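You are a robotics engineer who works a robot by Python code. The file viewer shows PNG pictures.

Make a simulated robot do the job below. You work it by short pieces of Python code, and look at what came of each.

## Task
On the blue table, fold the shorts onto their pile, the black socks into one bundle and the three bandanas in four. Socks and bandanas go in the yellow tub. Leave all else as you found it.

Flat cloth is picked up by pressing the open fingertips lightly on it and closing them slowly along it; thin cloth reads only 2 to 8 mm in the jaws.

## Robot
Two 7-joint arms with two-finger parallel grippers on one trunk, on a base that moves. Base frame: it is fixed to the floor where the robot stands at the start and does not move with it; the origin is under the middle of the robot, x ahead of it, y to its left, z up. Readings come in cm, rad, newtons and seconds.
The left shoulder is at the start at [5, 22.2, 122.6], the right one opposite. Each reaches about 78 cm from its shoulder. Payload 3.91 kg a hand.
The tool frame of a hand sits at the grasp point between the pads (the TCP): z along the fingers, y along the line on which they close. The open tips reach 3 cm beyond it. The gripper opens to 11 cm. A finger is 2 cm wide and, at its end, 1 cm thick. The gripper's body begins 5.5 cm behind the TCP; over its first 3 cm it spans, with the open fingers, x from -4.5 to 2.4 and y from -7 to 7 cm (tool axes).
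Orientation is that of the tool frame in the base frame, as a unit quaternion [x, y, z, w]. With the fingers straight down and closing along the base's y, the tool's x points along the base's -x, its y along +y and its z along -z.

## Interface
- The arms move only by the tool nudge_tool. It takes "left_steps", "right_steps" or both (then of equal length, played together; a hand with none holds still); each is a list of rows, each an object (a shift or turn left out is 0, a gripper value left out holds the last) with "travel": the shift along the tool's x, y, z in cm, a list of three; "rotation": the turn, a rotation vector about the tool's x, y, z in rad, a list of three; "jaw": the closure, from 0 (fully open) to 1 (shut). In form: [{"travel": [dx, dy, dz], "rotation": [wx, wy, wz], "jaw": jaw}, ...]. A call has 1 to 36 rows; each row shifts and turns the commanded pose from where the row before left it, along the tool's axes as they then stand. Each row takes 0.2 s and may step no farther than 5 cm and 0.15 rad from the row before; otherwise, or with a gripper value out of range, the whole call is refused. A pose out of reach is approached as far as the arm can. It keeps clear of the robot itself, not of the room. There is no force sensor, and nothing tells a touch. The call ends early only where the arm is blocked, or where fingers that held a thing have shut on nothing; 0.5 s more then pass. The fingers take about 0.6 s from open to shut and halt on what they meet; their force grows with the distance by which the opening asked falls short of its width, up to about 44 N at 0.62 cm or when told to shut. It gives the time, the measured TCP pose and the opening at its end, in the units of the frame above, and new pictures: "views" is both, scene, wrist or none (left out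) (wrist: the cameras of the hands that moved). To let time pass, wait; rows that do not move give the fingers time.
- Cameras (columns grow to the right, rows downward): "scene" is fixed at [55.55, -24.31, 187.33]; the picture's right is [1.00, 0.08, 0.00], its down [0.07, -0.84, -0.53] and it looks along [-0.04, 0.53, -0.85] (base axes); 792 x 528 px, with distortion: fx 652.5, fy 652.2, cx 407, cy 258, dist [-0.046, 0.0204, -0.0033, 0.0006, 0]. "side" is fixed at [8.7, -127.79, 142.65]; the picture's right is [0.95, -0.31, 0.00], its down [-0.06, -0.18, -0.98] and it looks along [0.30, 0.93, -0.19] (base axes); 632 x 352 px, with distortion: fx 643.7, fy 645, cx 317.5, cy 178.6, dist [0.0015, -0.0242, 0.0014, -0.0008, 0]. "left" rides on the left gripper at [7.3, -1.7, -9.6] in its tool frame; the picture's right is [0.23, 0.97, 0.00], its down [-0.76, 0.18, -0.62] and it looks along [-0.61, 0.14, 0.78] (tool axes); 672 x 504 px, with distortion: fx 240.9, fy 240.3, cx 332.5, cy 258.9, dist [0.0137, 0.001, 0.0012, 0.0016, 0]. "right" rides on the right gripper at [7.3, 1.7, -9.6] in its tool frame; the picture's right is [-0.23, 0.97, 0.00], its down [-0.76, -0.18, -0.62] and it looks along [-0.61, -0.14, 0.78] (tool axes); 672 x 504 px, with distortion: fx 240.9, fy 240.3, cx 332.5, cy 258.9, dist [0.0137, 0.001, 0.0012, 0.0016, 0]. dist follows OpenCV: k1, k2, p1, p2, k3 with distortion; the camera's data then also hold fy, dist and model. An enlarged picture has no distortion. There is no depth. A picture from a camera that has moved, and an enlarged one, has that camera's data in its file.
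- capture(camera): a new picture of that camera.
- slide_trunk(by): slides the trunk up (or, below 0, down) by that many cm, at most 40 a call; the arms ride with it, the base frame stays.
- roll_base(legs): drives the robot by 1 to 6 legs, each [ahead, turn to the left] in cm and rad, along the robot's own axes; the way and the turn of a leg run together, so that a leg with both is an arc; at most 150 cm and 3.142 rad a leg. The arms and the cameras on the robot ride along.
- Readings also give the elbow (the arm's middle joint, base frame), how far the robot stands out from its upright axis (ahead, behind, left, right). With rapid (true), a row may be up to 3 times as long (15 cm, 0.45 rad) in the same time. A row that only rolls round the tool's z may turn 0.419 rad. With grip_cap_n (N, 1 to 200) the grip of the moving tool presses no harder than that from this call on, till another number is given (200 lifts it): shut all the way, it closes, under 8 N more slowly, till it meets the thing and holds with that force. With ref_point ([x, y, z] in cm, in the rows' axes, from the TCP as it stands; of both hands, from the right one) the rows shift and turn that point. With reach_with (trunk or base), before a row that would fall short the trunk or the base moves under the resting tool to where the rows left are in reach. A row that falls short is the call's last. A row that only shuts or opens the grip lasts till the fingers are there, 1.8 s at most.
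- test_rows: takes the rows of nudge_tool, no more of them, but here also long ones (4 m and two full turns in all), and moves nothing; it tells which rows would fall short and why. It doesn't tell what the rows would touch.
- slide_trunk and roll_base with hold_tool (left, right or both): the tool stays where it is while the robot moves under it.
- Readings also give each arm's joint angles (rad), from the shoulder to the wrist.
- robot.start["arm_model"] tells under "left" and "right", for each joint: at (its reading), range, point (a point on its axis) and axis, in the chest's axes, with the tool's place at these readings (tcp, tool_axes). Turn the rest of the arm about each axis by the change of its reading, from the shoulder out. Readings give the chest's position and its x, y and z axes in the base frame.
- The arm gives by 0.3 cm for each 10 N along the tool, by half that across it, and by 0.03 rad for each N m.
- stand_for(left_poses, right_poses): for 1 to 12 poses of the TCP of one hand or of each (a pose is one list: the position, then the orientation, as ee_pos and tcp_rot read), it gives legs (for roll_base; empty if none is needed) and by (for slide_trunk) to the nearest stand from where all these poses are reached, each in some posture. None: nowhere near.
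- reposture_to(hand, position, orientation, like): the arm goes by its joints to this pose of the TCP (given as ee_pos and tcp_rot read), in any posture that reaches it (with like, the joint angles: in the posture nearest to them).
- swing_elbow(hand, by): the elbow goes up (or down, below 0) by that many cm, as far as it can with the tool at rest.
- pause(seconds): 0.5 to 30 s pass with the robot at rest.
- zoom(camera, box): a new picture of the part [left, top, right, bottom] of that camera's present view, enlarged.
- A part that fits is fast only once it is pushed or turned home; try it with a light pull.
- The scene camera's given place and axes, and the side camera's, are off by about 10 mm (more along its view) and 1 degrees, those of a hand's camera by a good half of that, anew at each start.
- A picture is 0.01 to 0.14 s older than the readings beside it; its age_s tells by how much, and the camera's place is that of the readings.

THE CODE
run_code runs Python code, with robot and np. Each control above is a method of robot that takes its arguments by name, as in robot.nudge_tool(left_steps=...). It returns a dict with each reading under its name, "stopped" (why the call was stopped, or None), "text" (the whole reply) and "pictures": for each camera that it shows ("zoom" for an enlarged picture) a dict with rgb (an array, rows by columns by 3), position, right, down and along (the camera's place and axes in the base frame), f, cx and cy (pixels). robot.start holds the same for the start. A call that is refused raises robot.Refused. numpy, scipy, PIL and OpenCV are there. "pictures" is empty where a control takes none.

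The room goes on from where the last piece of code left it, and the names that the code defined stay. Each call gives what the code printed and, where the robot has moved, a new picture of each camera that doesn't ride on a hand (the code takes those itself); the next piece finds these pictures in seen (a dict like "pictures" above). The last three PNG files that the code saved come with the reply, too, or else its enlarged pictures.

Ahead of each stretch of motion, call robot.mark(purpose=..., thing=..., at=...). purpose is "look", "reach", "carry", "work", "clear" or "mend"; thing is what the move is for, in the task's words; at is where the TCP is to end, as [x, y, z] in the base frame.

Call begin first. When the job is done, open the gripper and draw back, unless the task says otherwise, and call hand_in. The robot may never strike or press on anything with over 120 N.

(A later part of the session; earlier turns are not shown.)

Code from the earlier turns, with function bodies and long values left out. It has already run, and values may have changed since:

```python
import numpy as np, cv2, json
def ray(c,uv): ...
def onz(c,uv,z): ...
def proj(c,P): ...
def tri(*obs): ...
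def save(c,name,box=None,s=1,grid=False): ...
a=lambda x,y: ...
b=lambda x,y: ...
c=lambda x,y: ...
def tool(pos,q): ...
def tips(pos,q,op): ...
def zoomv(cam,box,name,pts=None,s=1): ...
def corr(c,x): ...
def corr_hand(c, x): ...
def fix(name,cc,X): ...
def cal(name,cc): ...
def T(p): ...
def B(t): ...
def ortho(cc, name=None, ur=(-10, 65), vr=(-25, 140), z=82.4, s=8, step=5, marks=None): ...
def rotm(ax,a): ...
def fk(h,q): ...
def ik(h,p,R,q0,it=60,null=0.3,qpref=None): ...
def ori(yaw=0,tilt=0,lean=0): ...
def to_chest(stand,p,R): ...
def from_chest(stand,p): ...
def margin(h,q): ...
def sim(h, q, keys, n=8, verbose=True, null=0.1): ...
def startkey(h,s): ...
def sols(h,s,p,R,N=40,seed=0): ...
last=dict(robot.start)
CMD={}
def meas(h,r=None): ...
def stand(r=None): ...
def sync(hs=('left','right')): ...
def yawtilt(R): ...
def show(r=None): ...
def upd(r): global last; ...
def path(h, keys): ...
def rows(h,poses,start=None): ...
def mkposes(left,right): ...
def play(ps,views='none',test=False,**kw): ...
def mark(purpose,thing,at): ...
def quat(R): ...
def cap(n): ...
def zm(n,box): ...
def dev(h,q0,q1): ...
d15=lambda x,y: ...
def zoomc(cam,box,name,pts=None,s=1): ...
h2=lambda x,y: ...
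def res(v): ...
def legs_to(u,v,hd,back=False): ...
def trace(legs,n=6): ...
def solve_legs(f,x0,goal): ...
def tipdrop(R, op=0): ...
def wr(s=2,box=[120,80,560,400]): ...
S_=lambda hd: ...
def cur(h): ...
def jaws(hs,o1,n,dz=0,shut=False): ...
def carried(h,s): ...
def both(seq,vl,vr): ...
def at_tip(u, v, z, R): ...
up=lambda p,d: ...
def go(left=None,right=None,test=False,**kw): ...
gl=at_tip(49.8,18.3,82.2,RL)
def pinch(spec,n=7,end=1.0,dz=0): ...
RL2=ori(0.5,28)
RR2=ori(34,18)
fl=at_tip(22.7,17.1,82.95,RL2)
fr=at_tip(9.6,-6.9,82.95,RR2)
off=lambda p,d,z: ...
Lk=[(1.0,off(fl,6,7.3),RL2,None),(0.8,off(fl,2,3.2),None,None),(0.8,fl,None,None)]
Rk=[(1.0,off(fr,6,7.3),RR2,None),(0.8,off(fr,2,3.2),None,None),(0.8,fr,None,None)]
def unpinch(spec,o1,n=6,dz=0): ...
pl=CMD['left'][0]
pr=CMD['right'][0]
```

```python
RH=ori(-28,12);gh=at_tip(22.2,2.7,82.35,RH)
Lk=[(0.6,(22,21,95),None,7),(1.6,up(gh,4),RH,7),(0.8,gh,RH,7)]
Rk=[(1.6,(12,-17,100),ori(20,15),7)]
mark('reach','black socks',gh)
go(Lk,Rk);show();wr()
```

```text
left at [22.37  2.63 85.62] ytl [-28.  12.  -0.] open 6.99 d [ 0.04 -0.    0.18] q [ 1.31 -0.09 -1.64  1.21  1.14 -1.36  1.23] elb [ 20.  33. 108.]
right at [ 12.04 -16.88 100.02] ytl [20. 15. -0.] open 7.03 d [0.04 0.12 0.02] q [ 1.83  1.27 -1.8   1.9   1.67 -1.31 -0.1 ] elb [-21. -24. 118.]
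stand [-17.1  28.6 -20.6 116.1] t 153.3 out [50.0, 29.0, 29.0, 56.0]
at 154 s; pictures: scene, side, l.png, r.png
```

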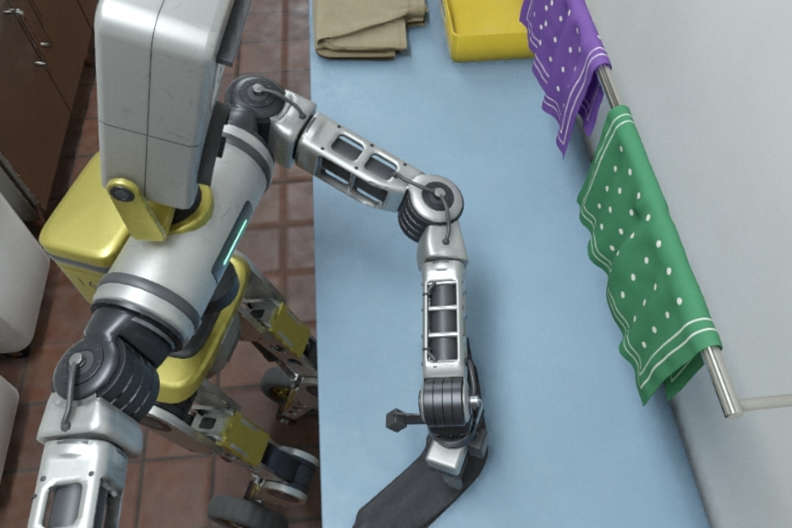

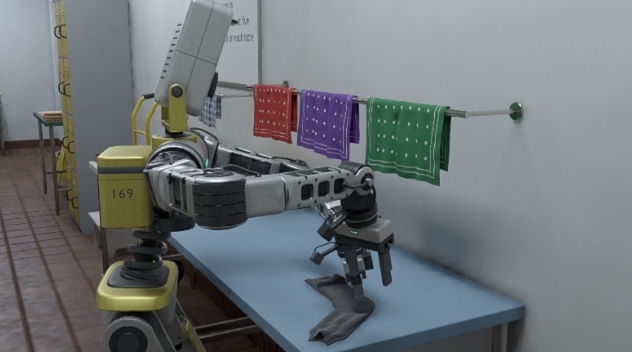

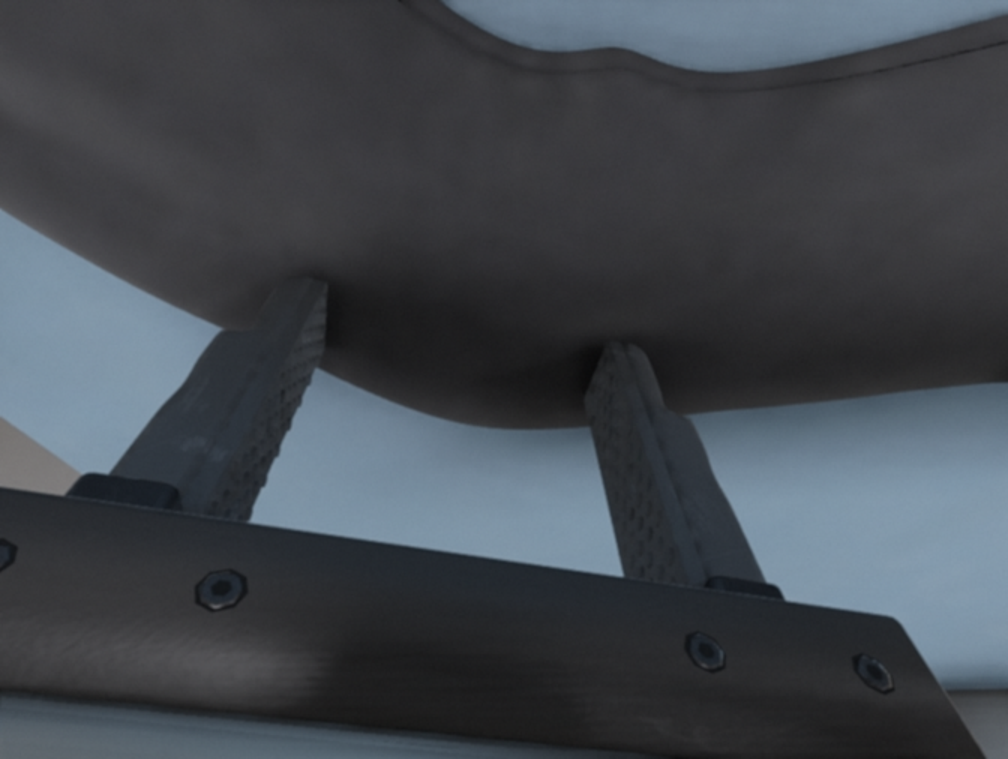

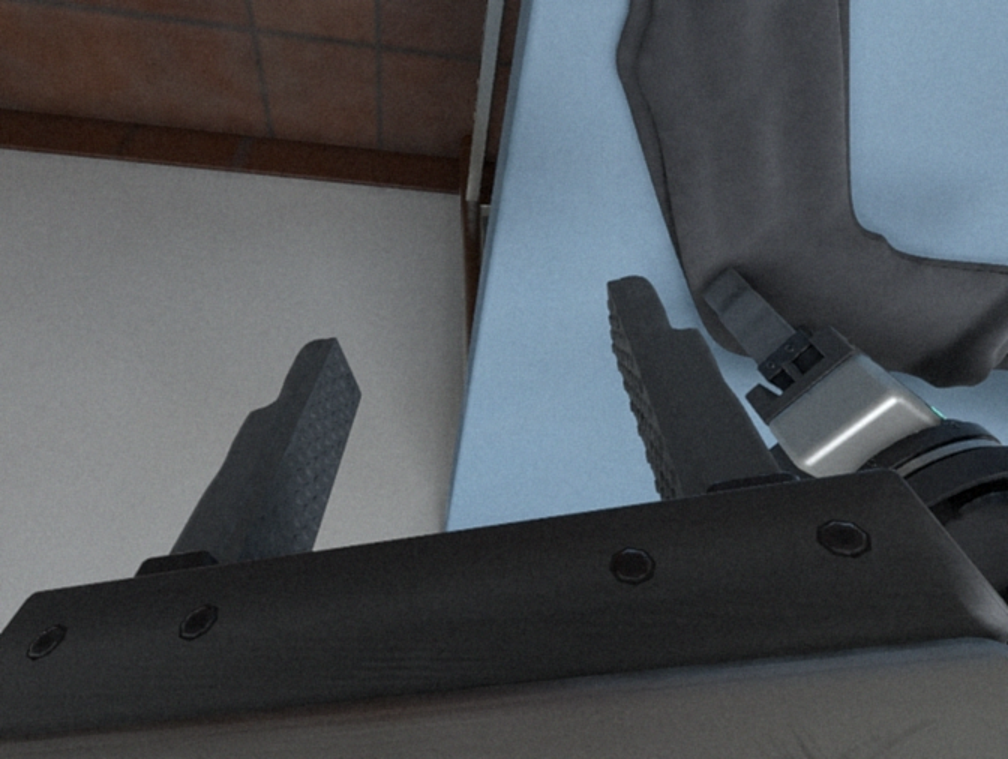

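```python
mark('work','black socks',(24,3,108))
pinch({'left':((0,0,0),0)},n=10,end=1.4,dz=-.08);show()
if last['left_opening']>0.6:
    pl=CMD['left'][0]
    go([(0.8,pl+[0,0,5],ori(-28,16),None),(2.0,(24,3,107.5),ori(-20,38),None)],None);show()
wr(box=[60,20,620,400])
zoomc('side',[250,160,450,350],'c.png',s=2)
```

```text
left at [22.39  2.59 85.61] ytl [-28.  12.   0.] open 0.68 d [ 0.06 -0.04  0.25] q [ 1.31 -0.09 -1.64  1.21  1.14 -1.36  1.22] elb [ 20.  33. 108.]
right at [ 12.02 -16.88 100.03] ytl [20. 15. -0.] open 7.03 d [0.02 0.12 0.03] q [ 1.83  1.27 -1.8   1.9   1.67 -1.31 -0.1 ] elb [-21. -24. 118.]
stand [-17.1  28.6 -20.6 116.1] t 163.1 out [50.0, 29.0, 29.0, 56.0]
left at [ 24.04   3.09 107.53] ytl [-20.  38.   0.] open 0.68 d [0.04 0.09 0.03] q [ 1.71 -0.02 -1.51  1.55  1.04 -1.64  1.55] elb [ 22.  35. 120.]
right at [ 12.04 -16.9  100.01] ytl [20. 15. -0.] open 7.03 d [0.04 0.1  0.01] q [ 1.85  1.27 -1.83  1.9   1.68 -1.29 -0.1 ] elb [-21. -24. 119.]
stand [-17.1  28.6 -20.6 116.2] t 166.2 out [50.0, 29.0, 29.0, 57.0]
at 167 s; pictures: scene, side, l.png, r.png, c.png
```

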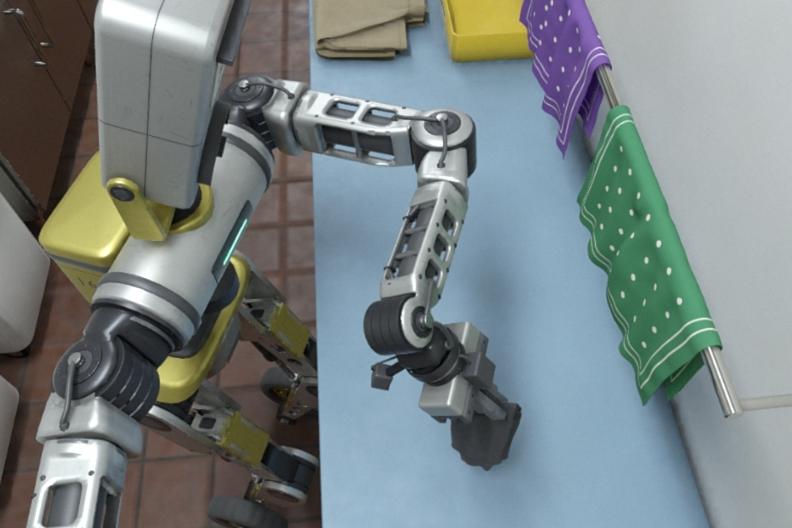

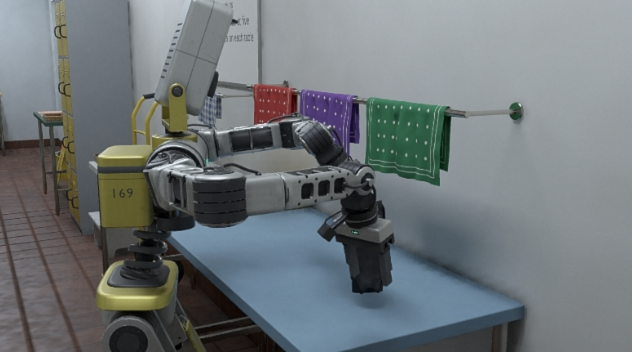

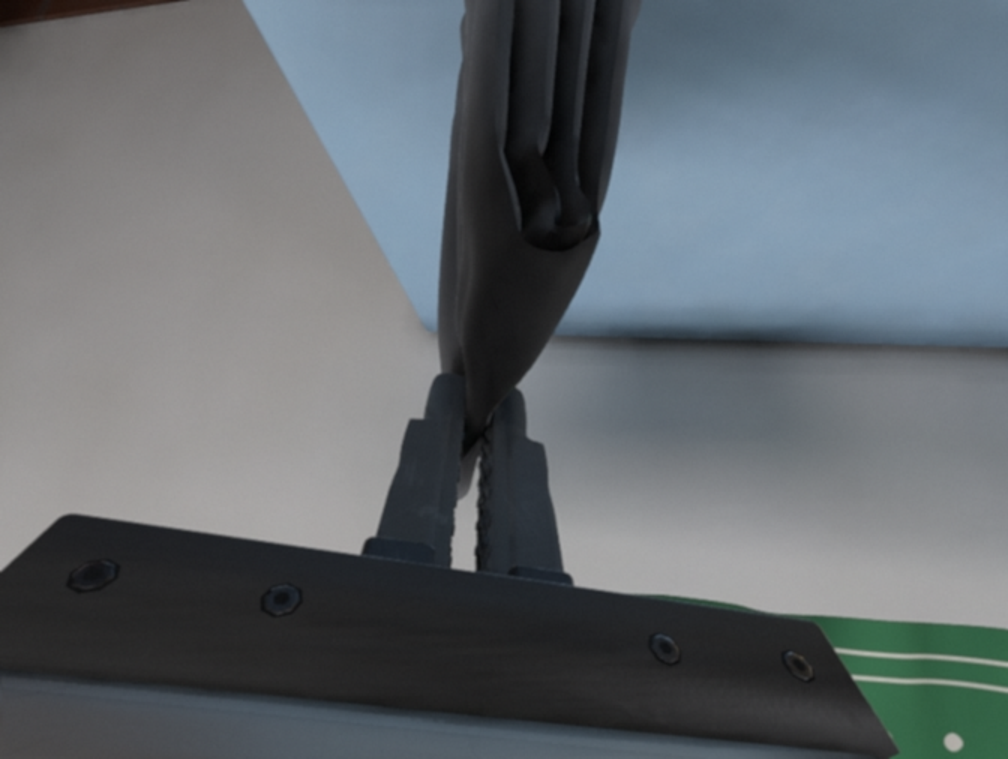

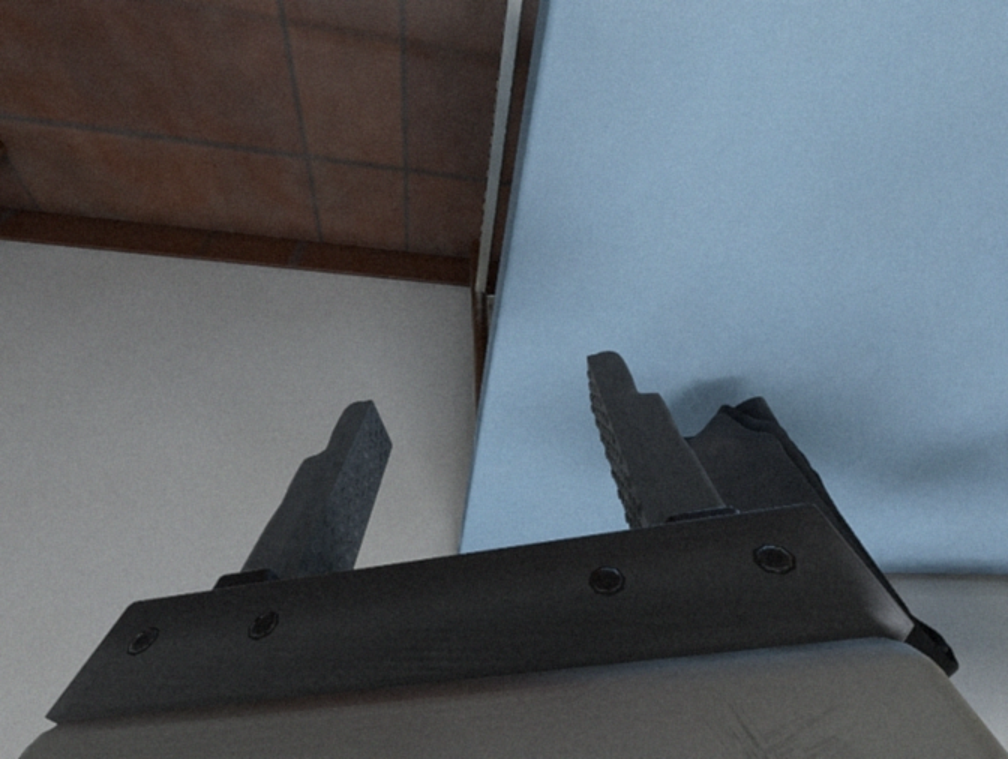

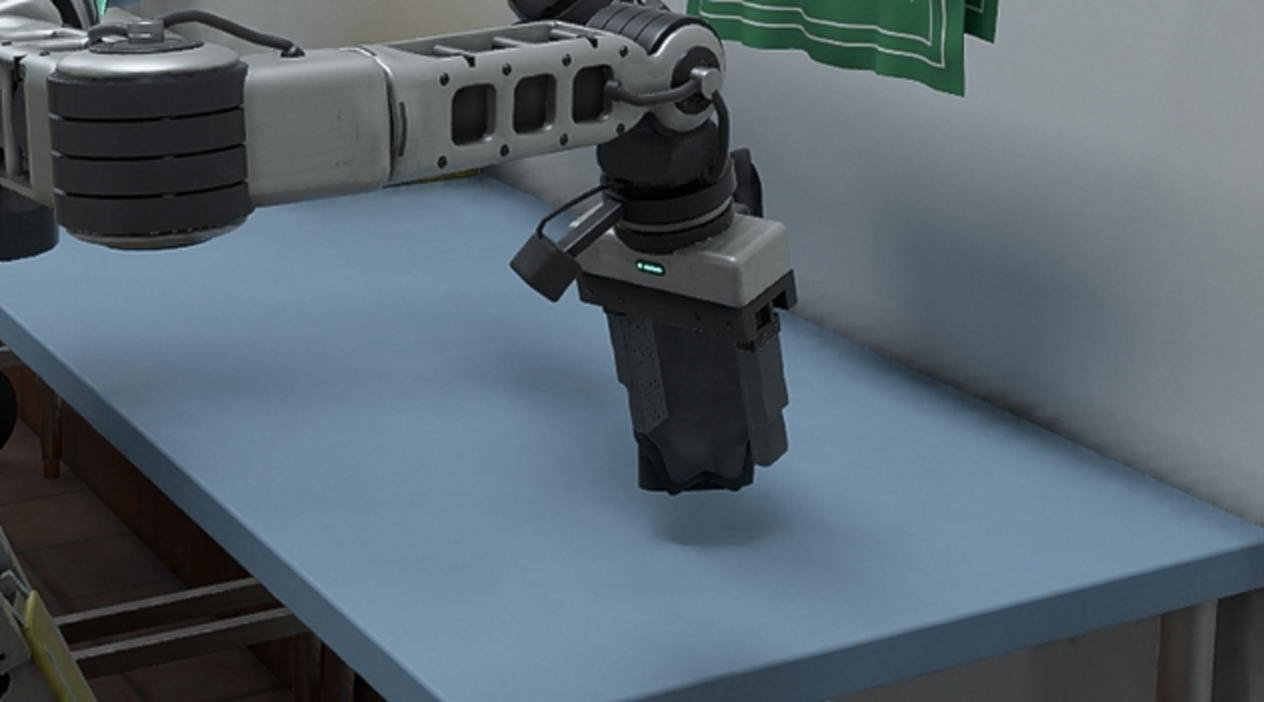

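```python
Lk=[(0.8,(24,3.5,104.3),ori(-8,38,0),None),(0.8,(24,9,102),ori(0,38,-8),None),(1.0,(24,18,94.8),ori(0,38,-24),None),(1.2,(24,27.5,86.4),ori(0,38,-40),None)]
Rk=[(2.4,(14,-10,100),ori(10,20),7)]
mark('work','black socks',(24,27.5,86.4))
go(Lk,None);show()
wr(box=[60,20,620,400])
zoomc('side',[250,200,450,330],'c.png',s=2)
```

```text
left at [24.02 27.57 86.32] ytl [  0.  38. -40.] open 0.65 d [ 0.02  0.07 -0.08] q [ 1.1   0.97 -1.88  2.31 -0.11 -1.07  2.52] elb [ 18.  64. 107.]
right at [ 12.04 -16.91 100.01] ytl [20. 15. -0.] open 7.03 d [0.04 0.09 0.01] q [ 1.85  1.27 -1.83  1.9   1.67 -1.29 -0.1 ] elb [-21. -24. 119.]
stand [-17.1  28.6 -20.6 116.3] t 171.4 out [48.0, 29.0, 52.0, 57.0]
at 172 s; pictures: scene, side, l.png, r.png, c.png
```

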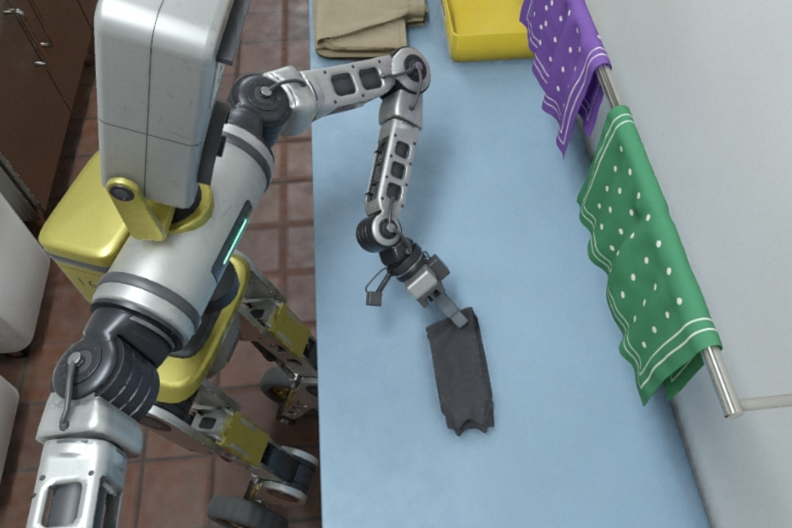

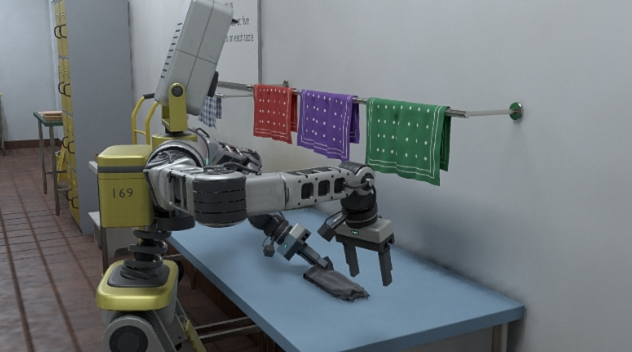

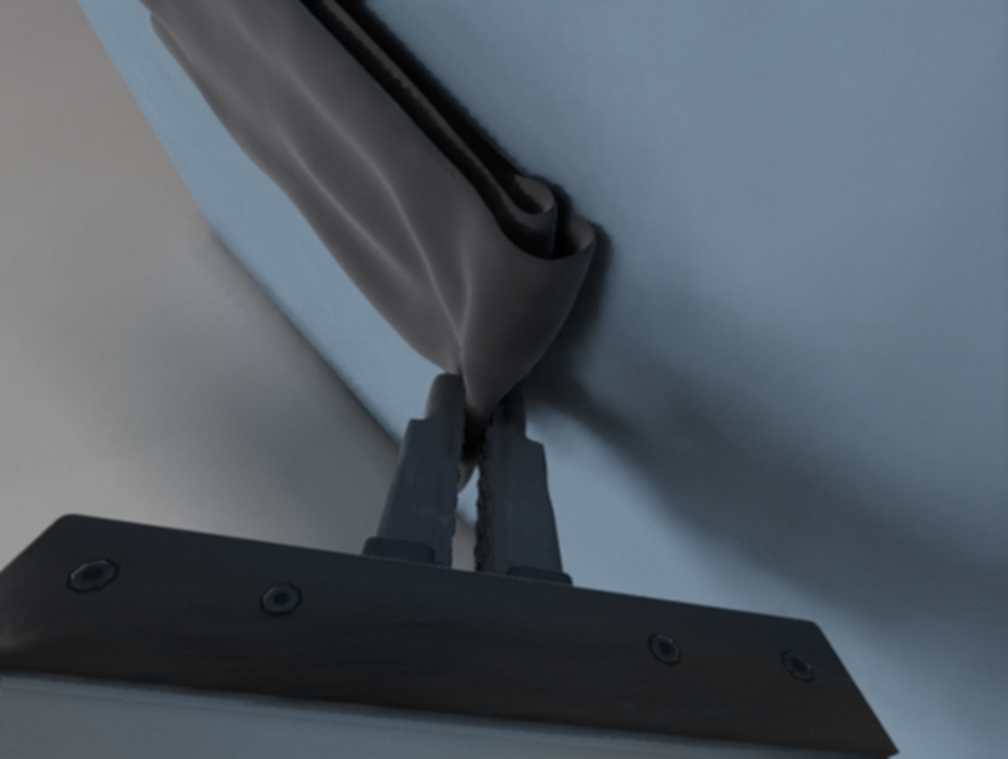

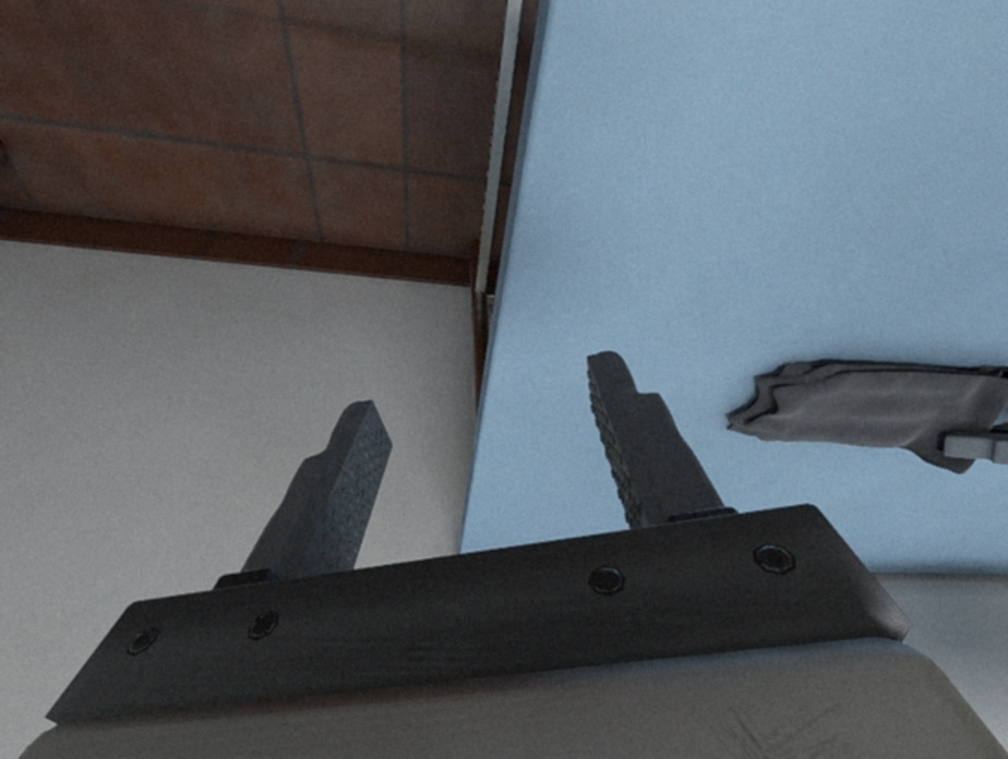

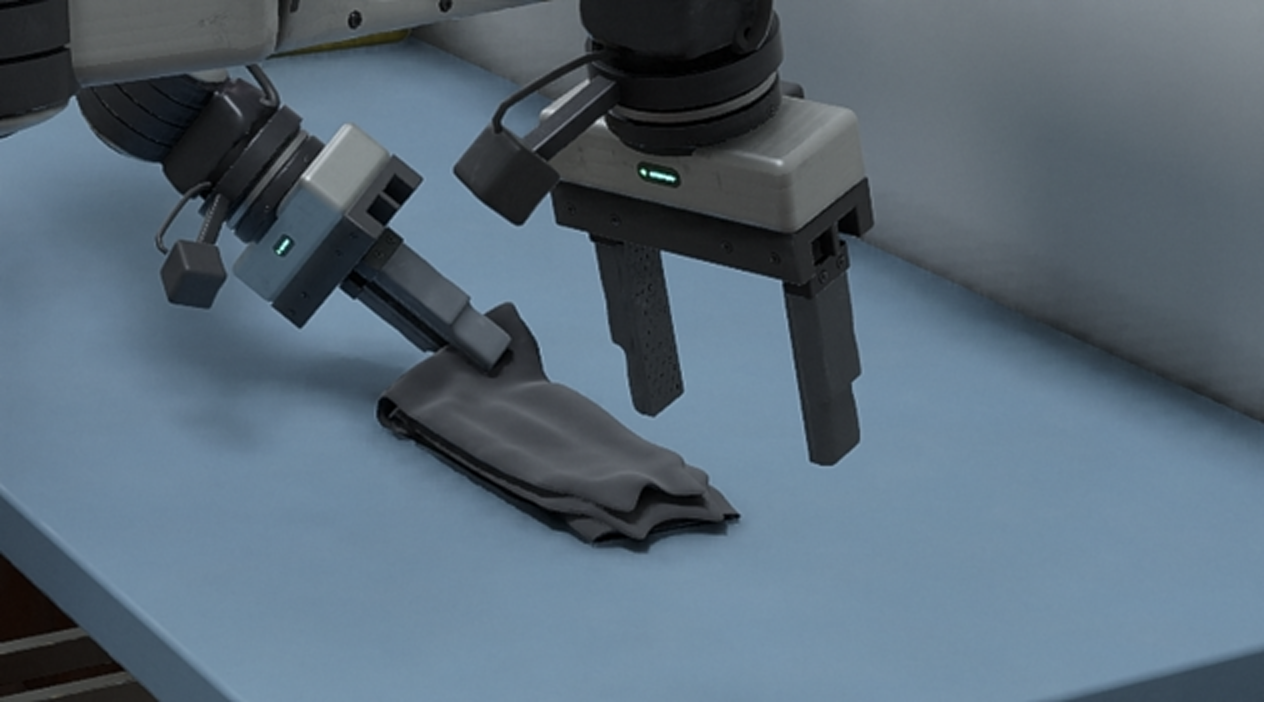

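```python
p,R,_=CMD['left']
Lk=[(0.6,p-1.1*R[:,1],None,2.8),(0.8,p-1.1*R[:,1]+[-.5,4,1.2],ori(0,34,-36),2.8),(1.0,(24.5,27,94),ori(0,22,-18),5),(1.0,(23.6,17,91),ori(0,8,0),8.5)]
mark('clear','black socks',(23.6,17,91))
go(Lk,None);show()
ortho(cap('left'),'a.png',ur=(12,36),vr=(0,34),s=24,step=2,z=83.4)
ortho(cap('right'),'b.png',ur=(12,36),vr=(0,34),s=24,step=2,z=83.4)
zoomc('side',[280,230,400,320],'c.png',s=2)
```

```text
left at [23.61 17.02 90.97] ytl [ 0.  8. -0.] open 8.51 d [ 0.01  0.02 -0.03] q [ 1.57  0.35 -1.78  1.76  1.39 -1.39  1.81] elb [ 25.  45. 116.]
right at [ 12.04 -16.9  100.01] ytl [20. 15. -0.] open 7.03 d [0.04 0.1  0.01] q [ 1.86  1.27 -1.84  1.9   1.68 -1.29 -0.1 ] elb [-21. -24. 119.]
stand [-17.1  28.6 -20.6 116.3] t 175.5 out [48.0, 29.0, 36.0, 57.0]
at 176 s; pictures: scene, side, a.png, b.png, c.png
```

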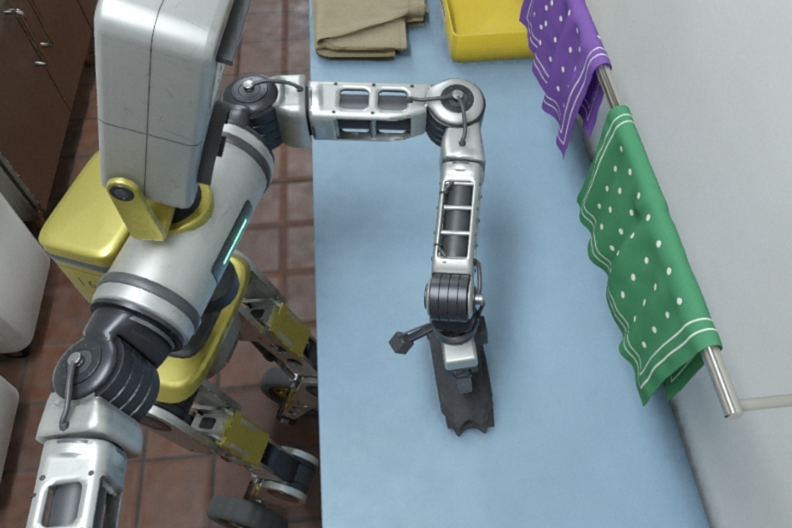

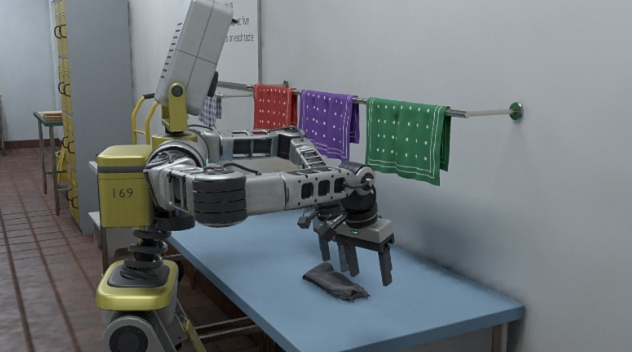

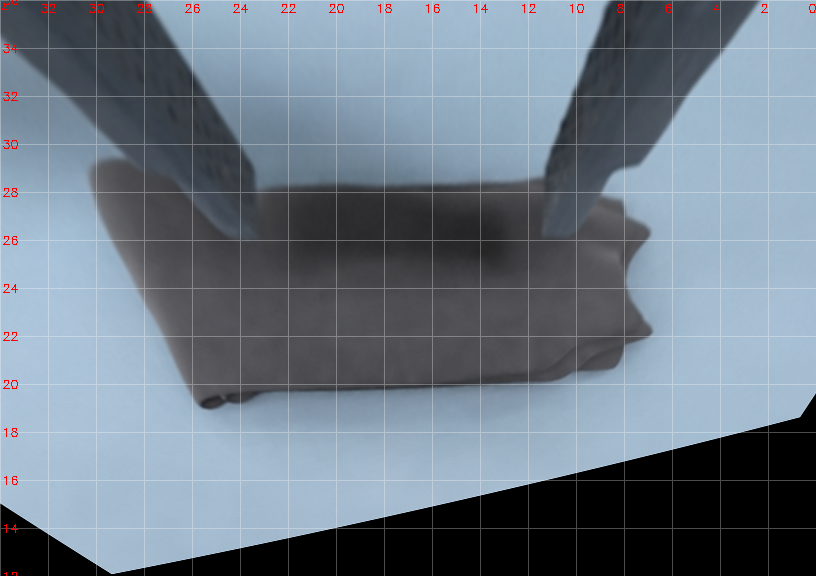

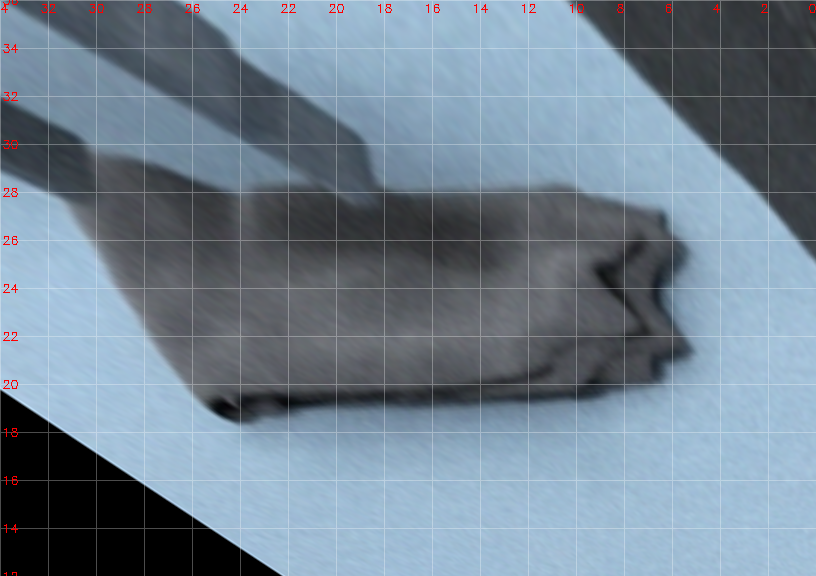

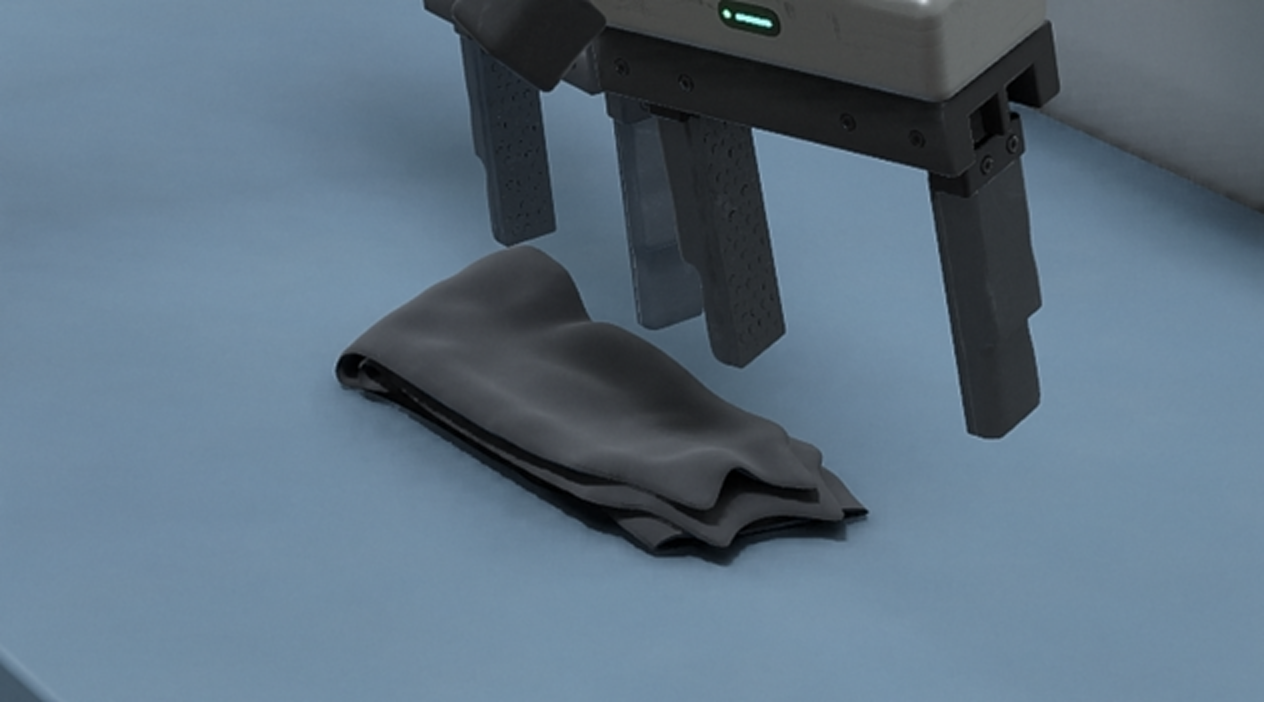

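```python
RH=ori(0,4);gh=at_tip(24,17.8,82.75,RH)
mark('reach','black socks',gh)
go([(0.6,up(gh,2),RH,8.8),(0.6,gh,RH,8.8)],None);show()
dfl=meas('left')[0][2]-CMD['left'][0][2]
mark('work','black socks',(24,17.8,100))
pinch({'left':((0,0,0),0)},n=12,end=2.2,dz=float(np.clip(dfl-.28,-.3,.3)));show()
wr(box=[60,20,620,400])
zoomc('side',[280,210,420,320],'c.png',s=2)
```

```text
left at [24.48 17.82 85.99] ytl [ 0.  4. -0.] open 8.82 d [0.02 0.02 0.2 ] q [ 1.48  0.36 -1.83  1.67  1.38 -1.3   1.72] elb [ 25.  45. 113.]
right at [ 12.01 -16.89 100.03] ytl [20. 15. -0.] open 7.03 d [0.01 0.11 0.03] q [ 1.86  1.27 -1.84  1.9   1.68 -1.29 -0.1 ] elb [-21. -24. 119.]
stand [-17.1  28.6 -20.6 116.3] t 177.0 out [48.0, 29.0, 37.0, 57.0]
time: 182.4
left_ee_pos: [61.85, 21.95, 86.1]
left_tcp_rot: [-0.09, 0.995, 0.001, 0.036]
left_opening: 2.01
left_joint angles: [1.48, 0.363, -1.827, 1.67, 1.379, -1.299, 1.716]
left_elbow: [57.0, 49.3, 113.2]
right_ee_pos: [55.86, -14.41, 100.02]
right_tcp_rot: [-0.262, 0.956, 0.032, 0.125]
right_opening: 7.03
right_joint angles: [1.857, 1.271, -1.836, 1.902, 1.676, -1.295, -0.099]
right_elbow: [24.8, -27.31, 118.8]
left joints allow a turn about the tool's z of: [4.712, -1.745]
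trunk travel left (down, up): [-40.5, 7.8]
robot x, y, heading: [18.87, 25.02, -0.176]
stands out: [48.0, 29.0, 37.0, 57.0]
chest position: [18.61, 24.74, 116.26]
chest axes: [[0.9839, -0.1789, 0.0003], [0.1789, 0.9839, 0.0], [-0.0003, 0.0, 1.0]]
stopped in row 13 (left hand): the held thing left the tool; the commanded pose is now the measured one
Traceback (most recent call last):
  File "code65", line 7, in <module>
    pinch({'left':((0,0,0),0)},n=12,end=2.2,dz=float(np.clip(dfl-.28,-.3,.3)));show()
    ~~~~~^^^^^^^^^^^^^^^^^^^^^^^^^^^^^^^^^^^^^^^^^^^^^^^^^^^^^^^^^^^^^^^^^^^^^
  File "code58", line 10, in pinch
    return play(ps)
  File "code12", line 58, in play
    print(r['text']);sync(list(ps));raise RuntimeError('stopped: '+str(r['stopped']))
                                    ^^^^^^^^^^^^^^^^^^^^^^^^^^^^^^^^^^^^^^^^^^^^^^^^^
RuntimeError: stopped: stopped in row 13 (left hand): the held thing left the tool; the commanded pose is now the measured one
at 182 s; pictures: scene, side
```

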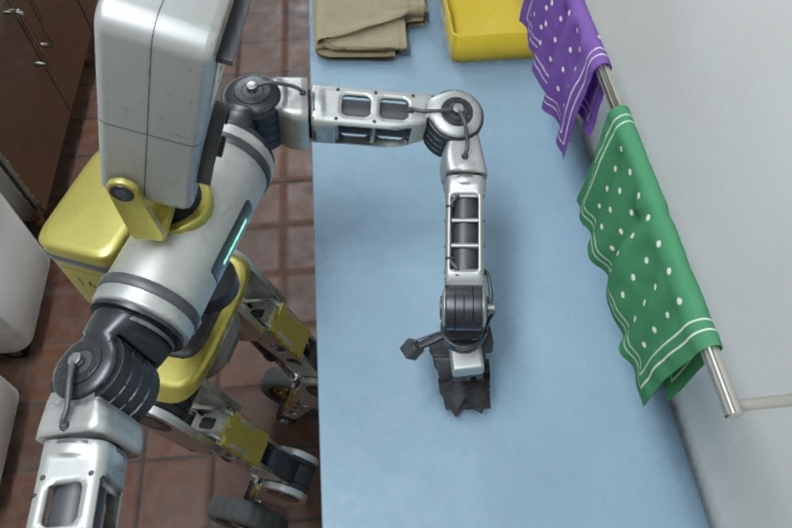

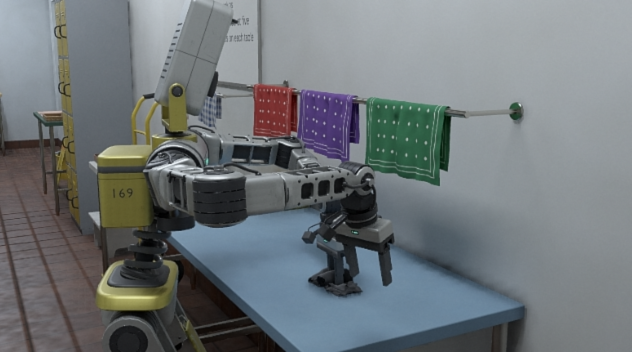

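```python
show();wr(box=[160,100,500,360])
zoomc('side',[290,240,390,310],'c.png',s=2)
```

```text
STOPPED: stopped in row 13 (left hand): the held thing left the tool; the commanded pose is now the measured one
left at [24.56 17.76 86.1 ] ytl [-0.  4. -0.] open 2.01 d [0. 0. 0.] q [ 1.48  0.36 -1.83  1.67  1.38 -1.3   1.72] elb [ 25.  46. 113.]
right at [ 12.02 -16.89 100.02] ytl [20. 15. -0.] open 7.03 d [0.02 0.11 0.02] q [ 1.86  1.27 -1.84  1.9   1.68 -1.29 -0.1 ] elb [-21. -24. 119.]
stand [-17.1  28.6 -20.6 116.3] t 182.4 out [48.0, 29.0, 37.0, 57.0]
at 182 s; pictures: l.png, r.png, c.png
```

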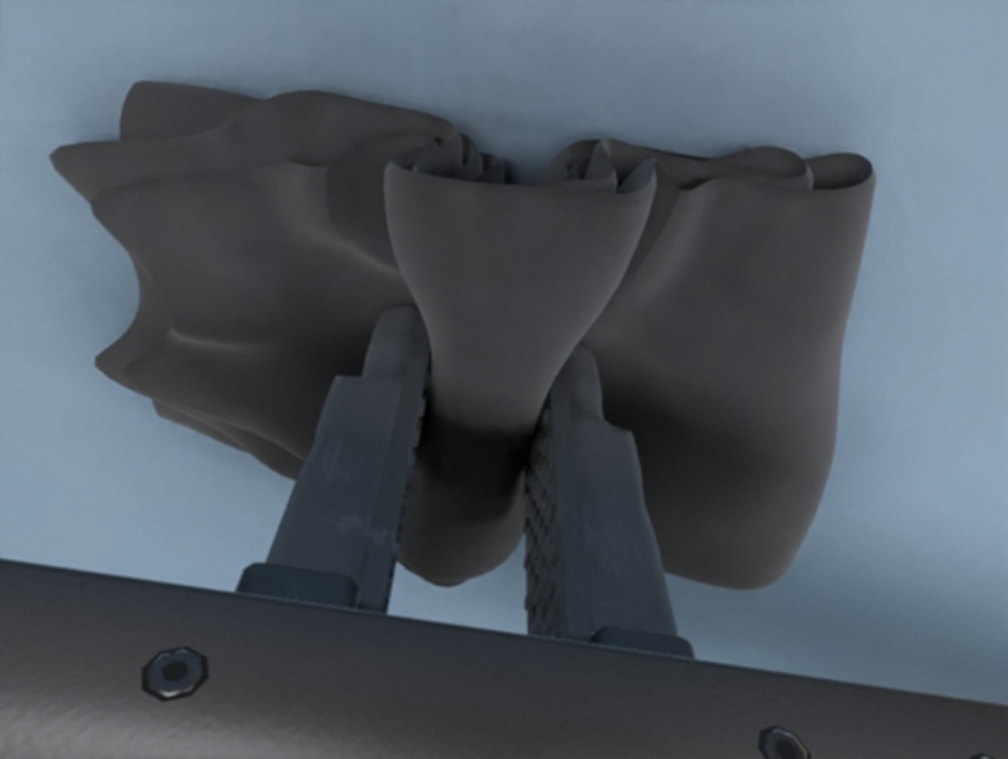

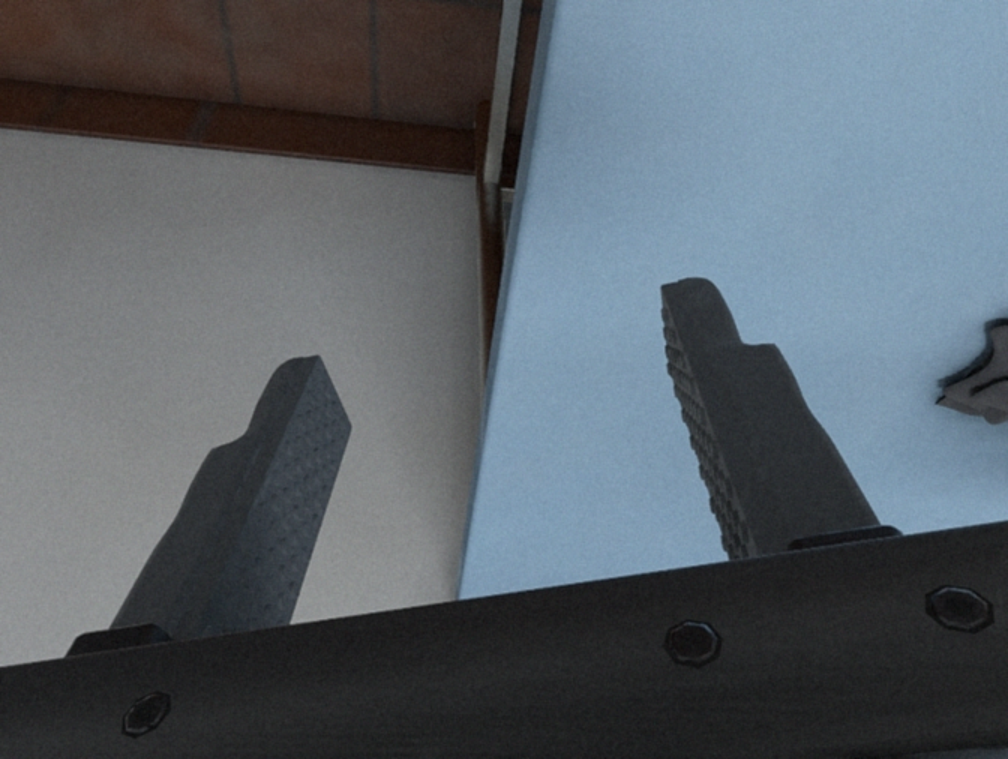

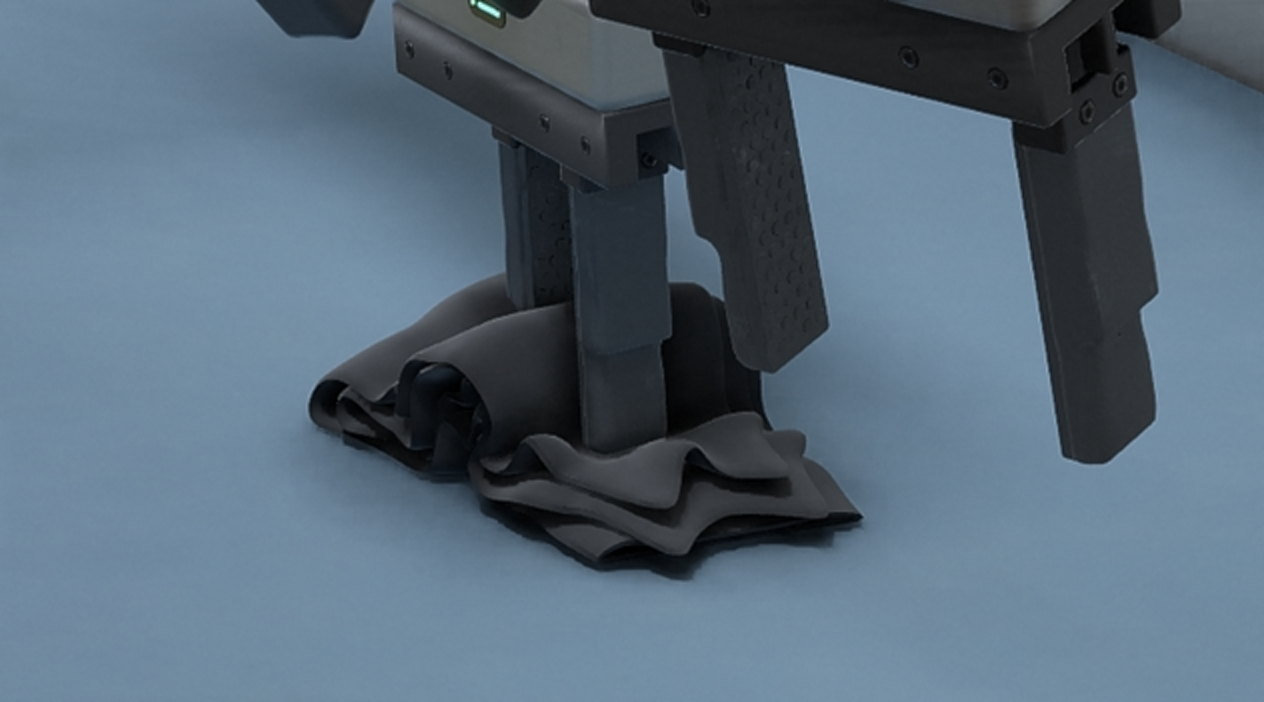

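```python
p,R,_=CMD['left']
play({'left':[(p-[0,0,.1],R,1.4),(p-[0,0,.1],R,0.),(p-[0,0,.1],R,0.)]});show()
def rob(x,y,z,s=None):
    s=s or stand();q=from_chest(s,[x,y,0]);q[2]=z;return q
hd=stand()[2]
mark('carry','black socks',rob(41,20,102))
Lk=[(1.2,p+[0,0,9],None,None),(2.6,rob(41,20,103),ori(-85+hd,0,18),None)]
Rk=[(3.0,rob(44,-16,103),ori(90+hd,0,-40),5)]
go(Lk,Rk);show();wr(box=[100,40,560,380])
zoomc('side',[280,170,420,290],'c.png',s=2)
```

```text
left at [24.59 17.76 86.13] ytl [-0.  4. -1.] open 1.22 d [ 0.03 -0.01  0.13] q [ 1.48  0.36 -1.83  1.67  1.37 -1.3   1.72] elb [ 25.  46. 113.]
right at [ 12.01 -16.88 100.03] ytl [20. 15. -0.] open 7.03 d [0.01 0.12 0.03] q [ 1.86  1.27 -1.84  1.9   1.68 -1.29 -0.1 ] elb [-21. -24. 119.]
stand [-17.1  28.6 -20.6 116.3] t 183.4 out [48.0, 29.0, 37.0, 57.0]
left at [ 28.34  32.97 102.88] ytl [-105.   -0.   18.] open 1.18 d [ 0.06  0.05 -0.12] q [ 1.85  0.98 -1.71  2.17  1.45 -1.47 -0.28] elb [ 20.  63. 121.]
right at [ 18.45  -1.69 102.95] ytl [ 70.  -0. -40.] open 4.9 d [ 0.04  0.14 -0.05] q [ 1.9   0.84 -1.87  2.29  0.99 -1.32 -0.02] elb [ -9. -21. 122.]
stand [-17.1  28.6 -20.6 116.2] t 189.4 out [49.0, 29.0, 52.0, 50.0]
at 190 s; pictures: scene, side, l.png, r.png, c.png
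```

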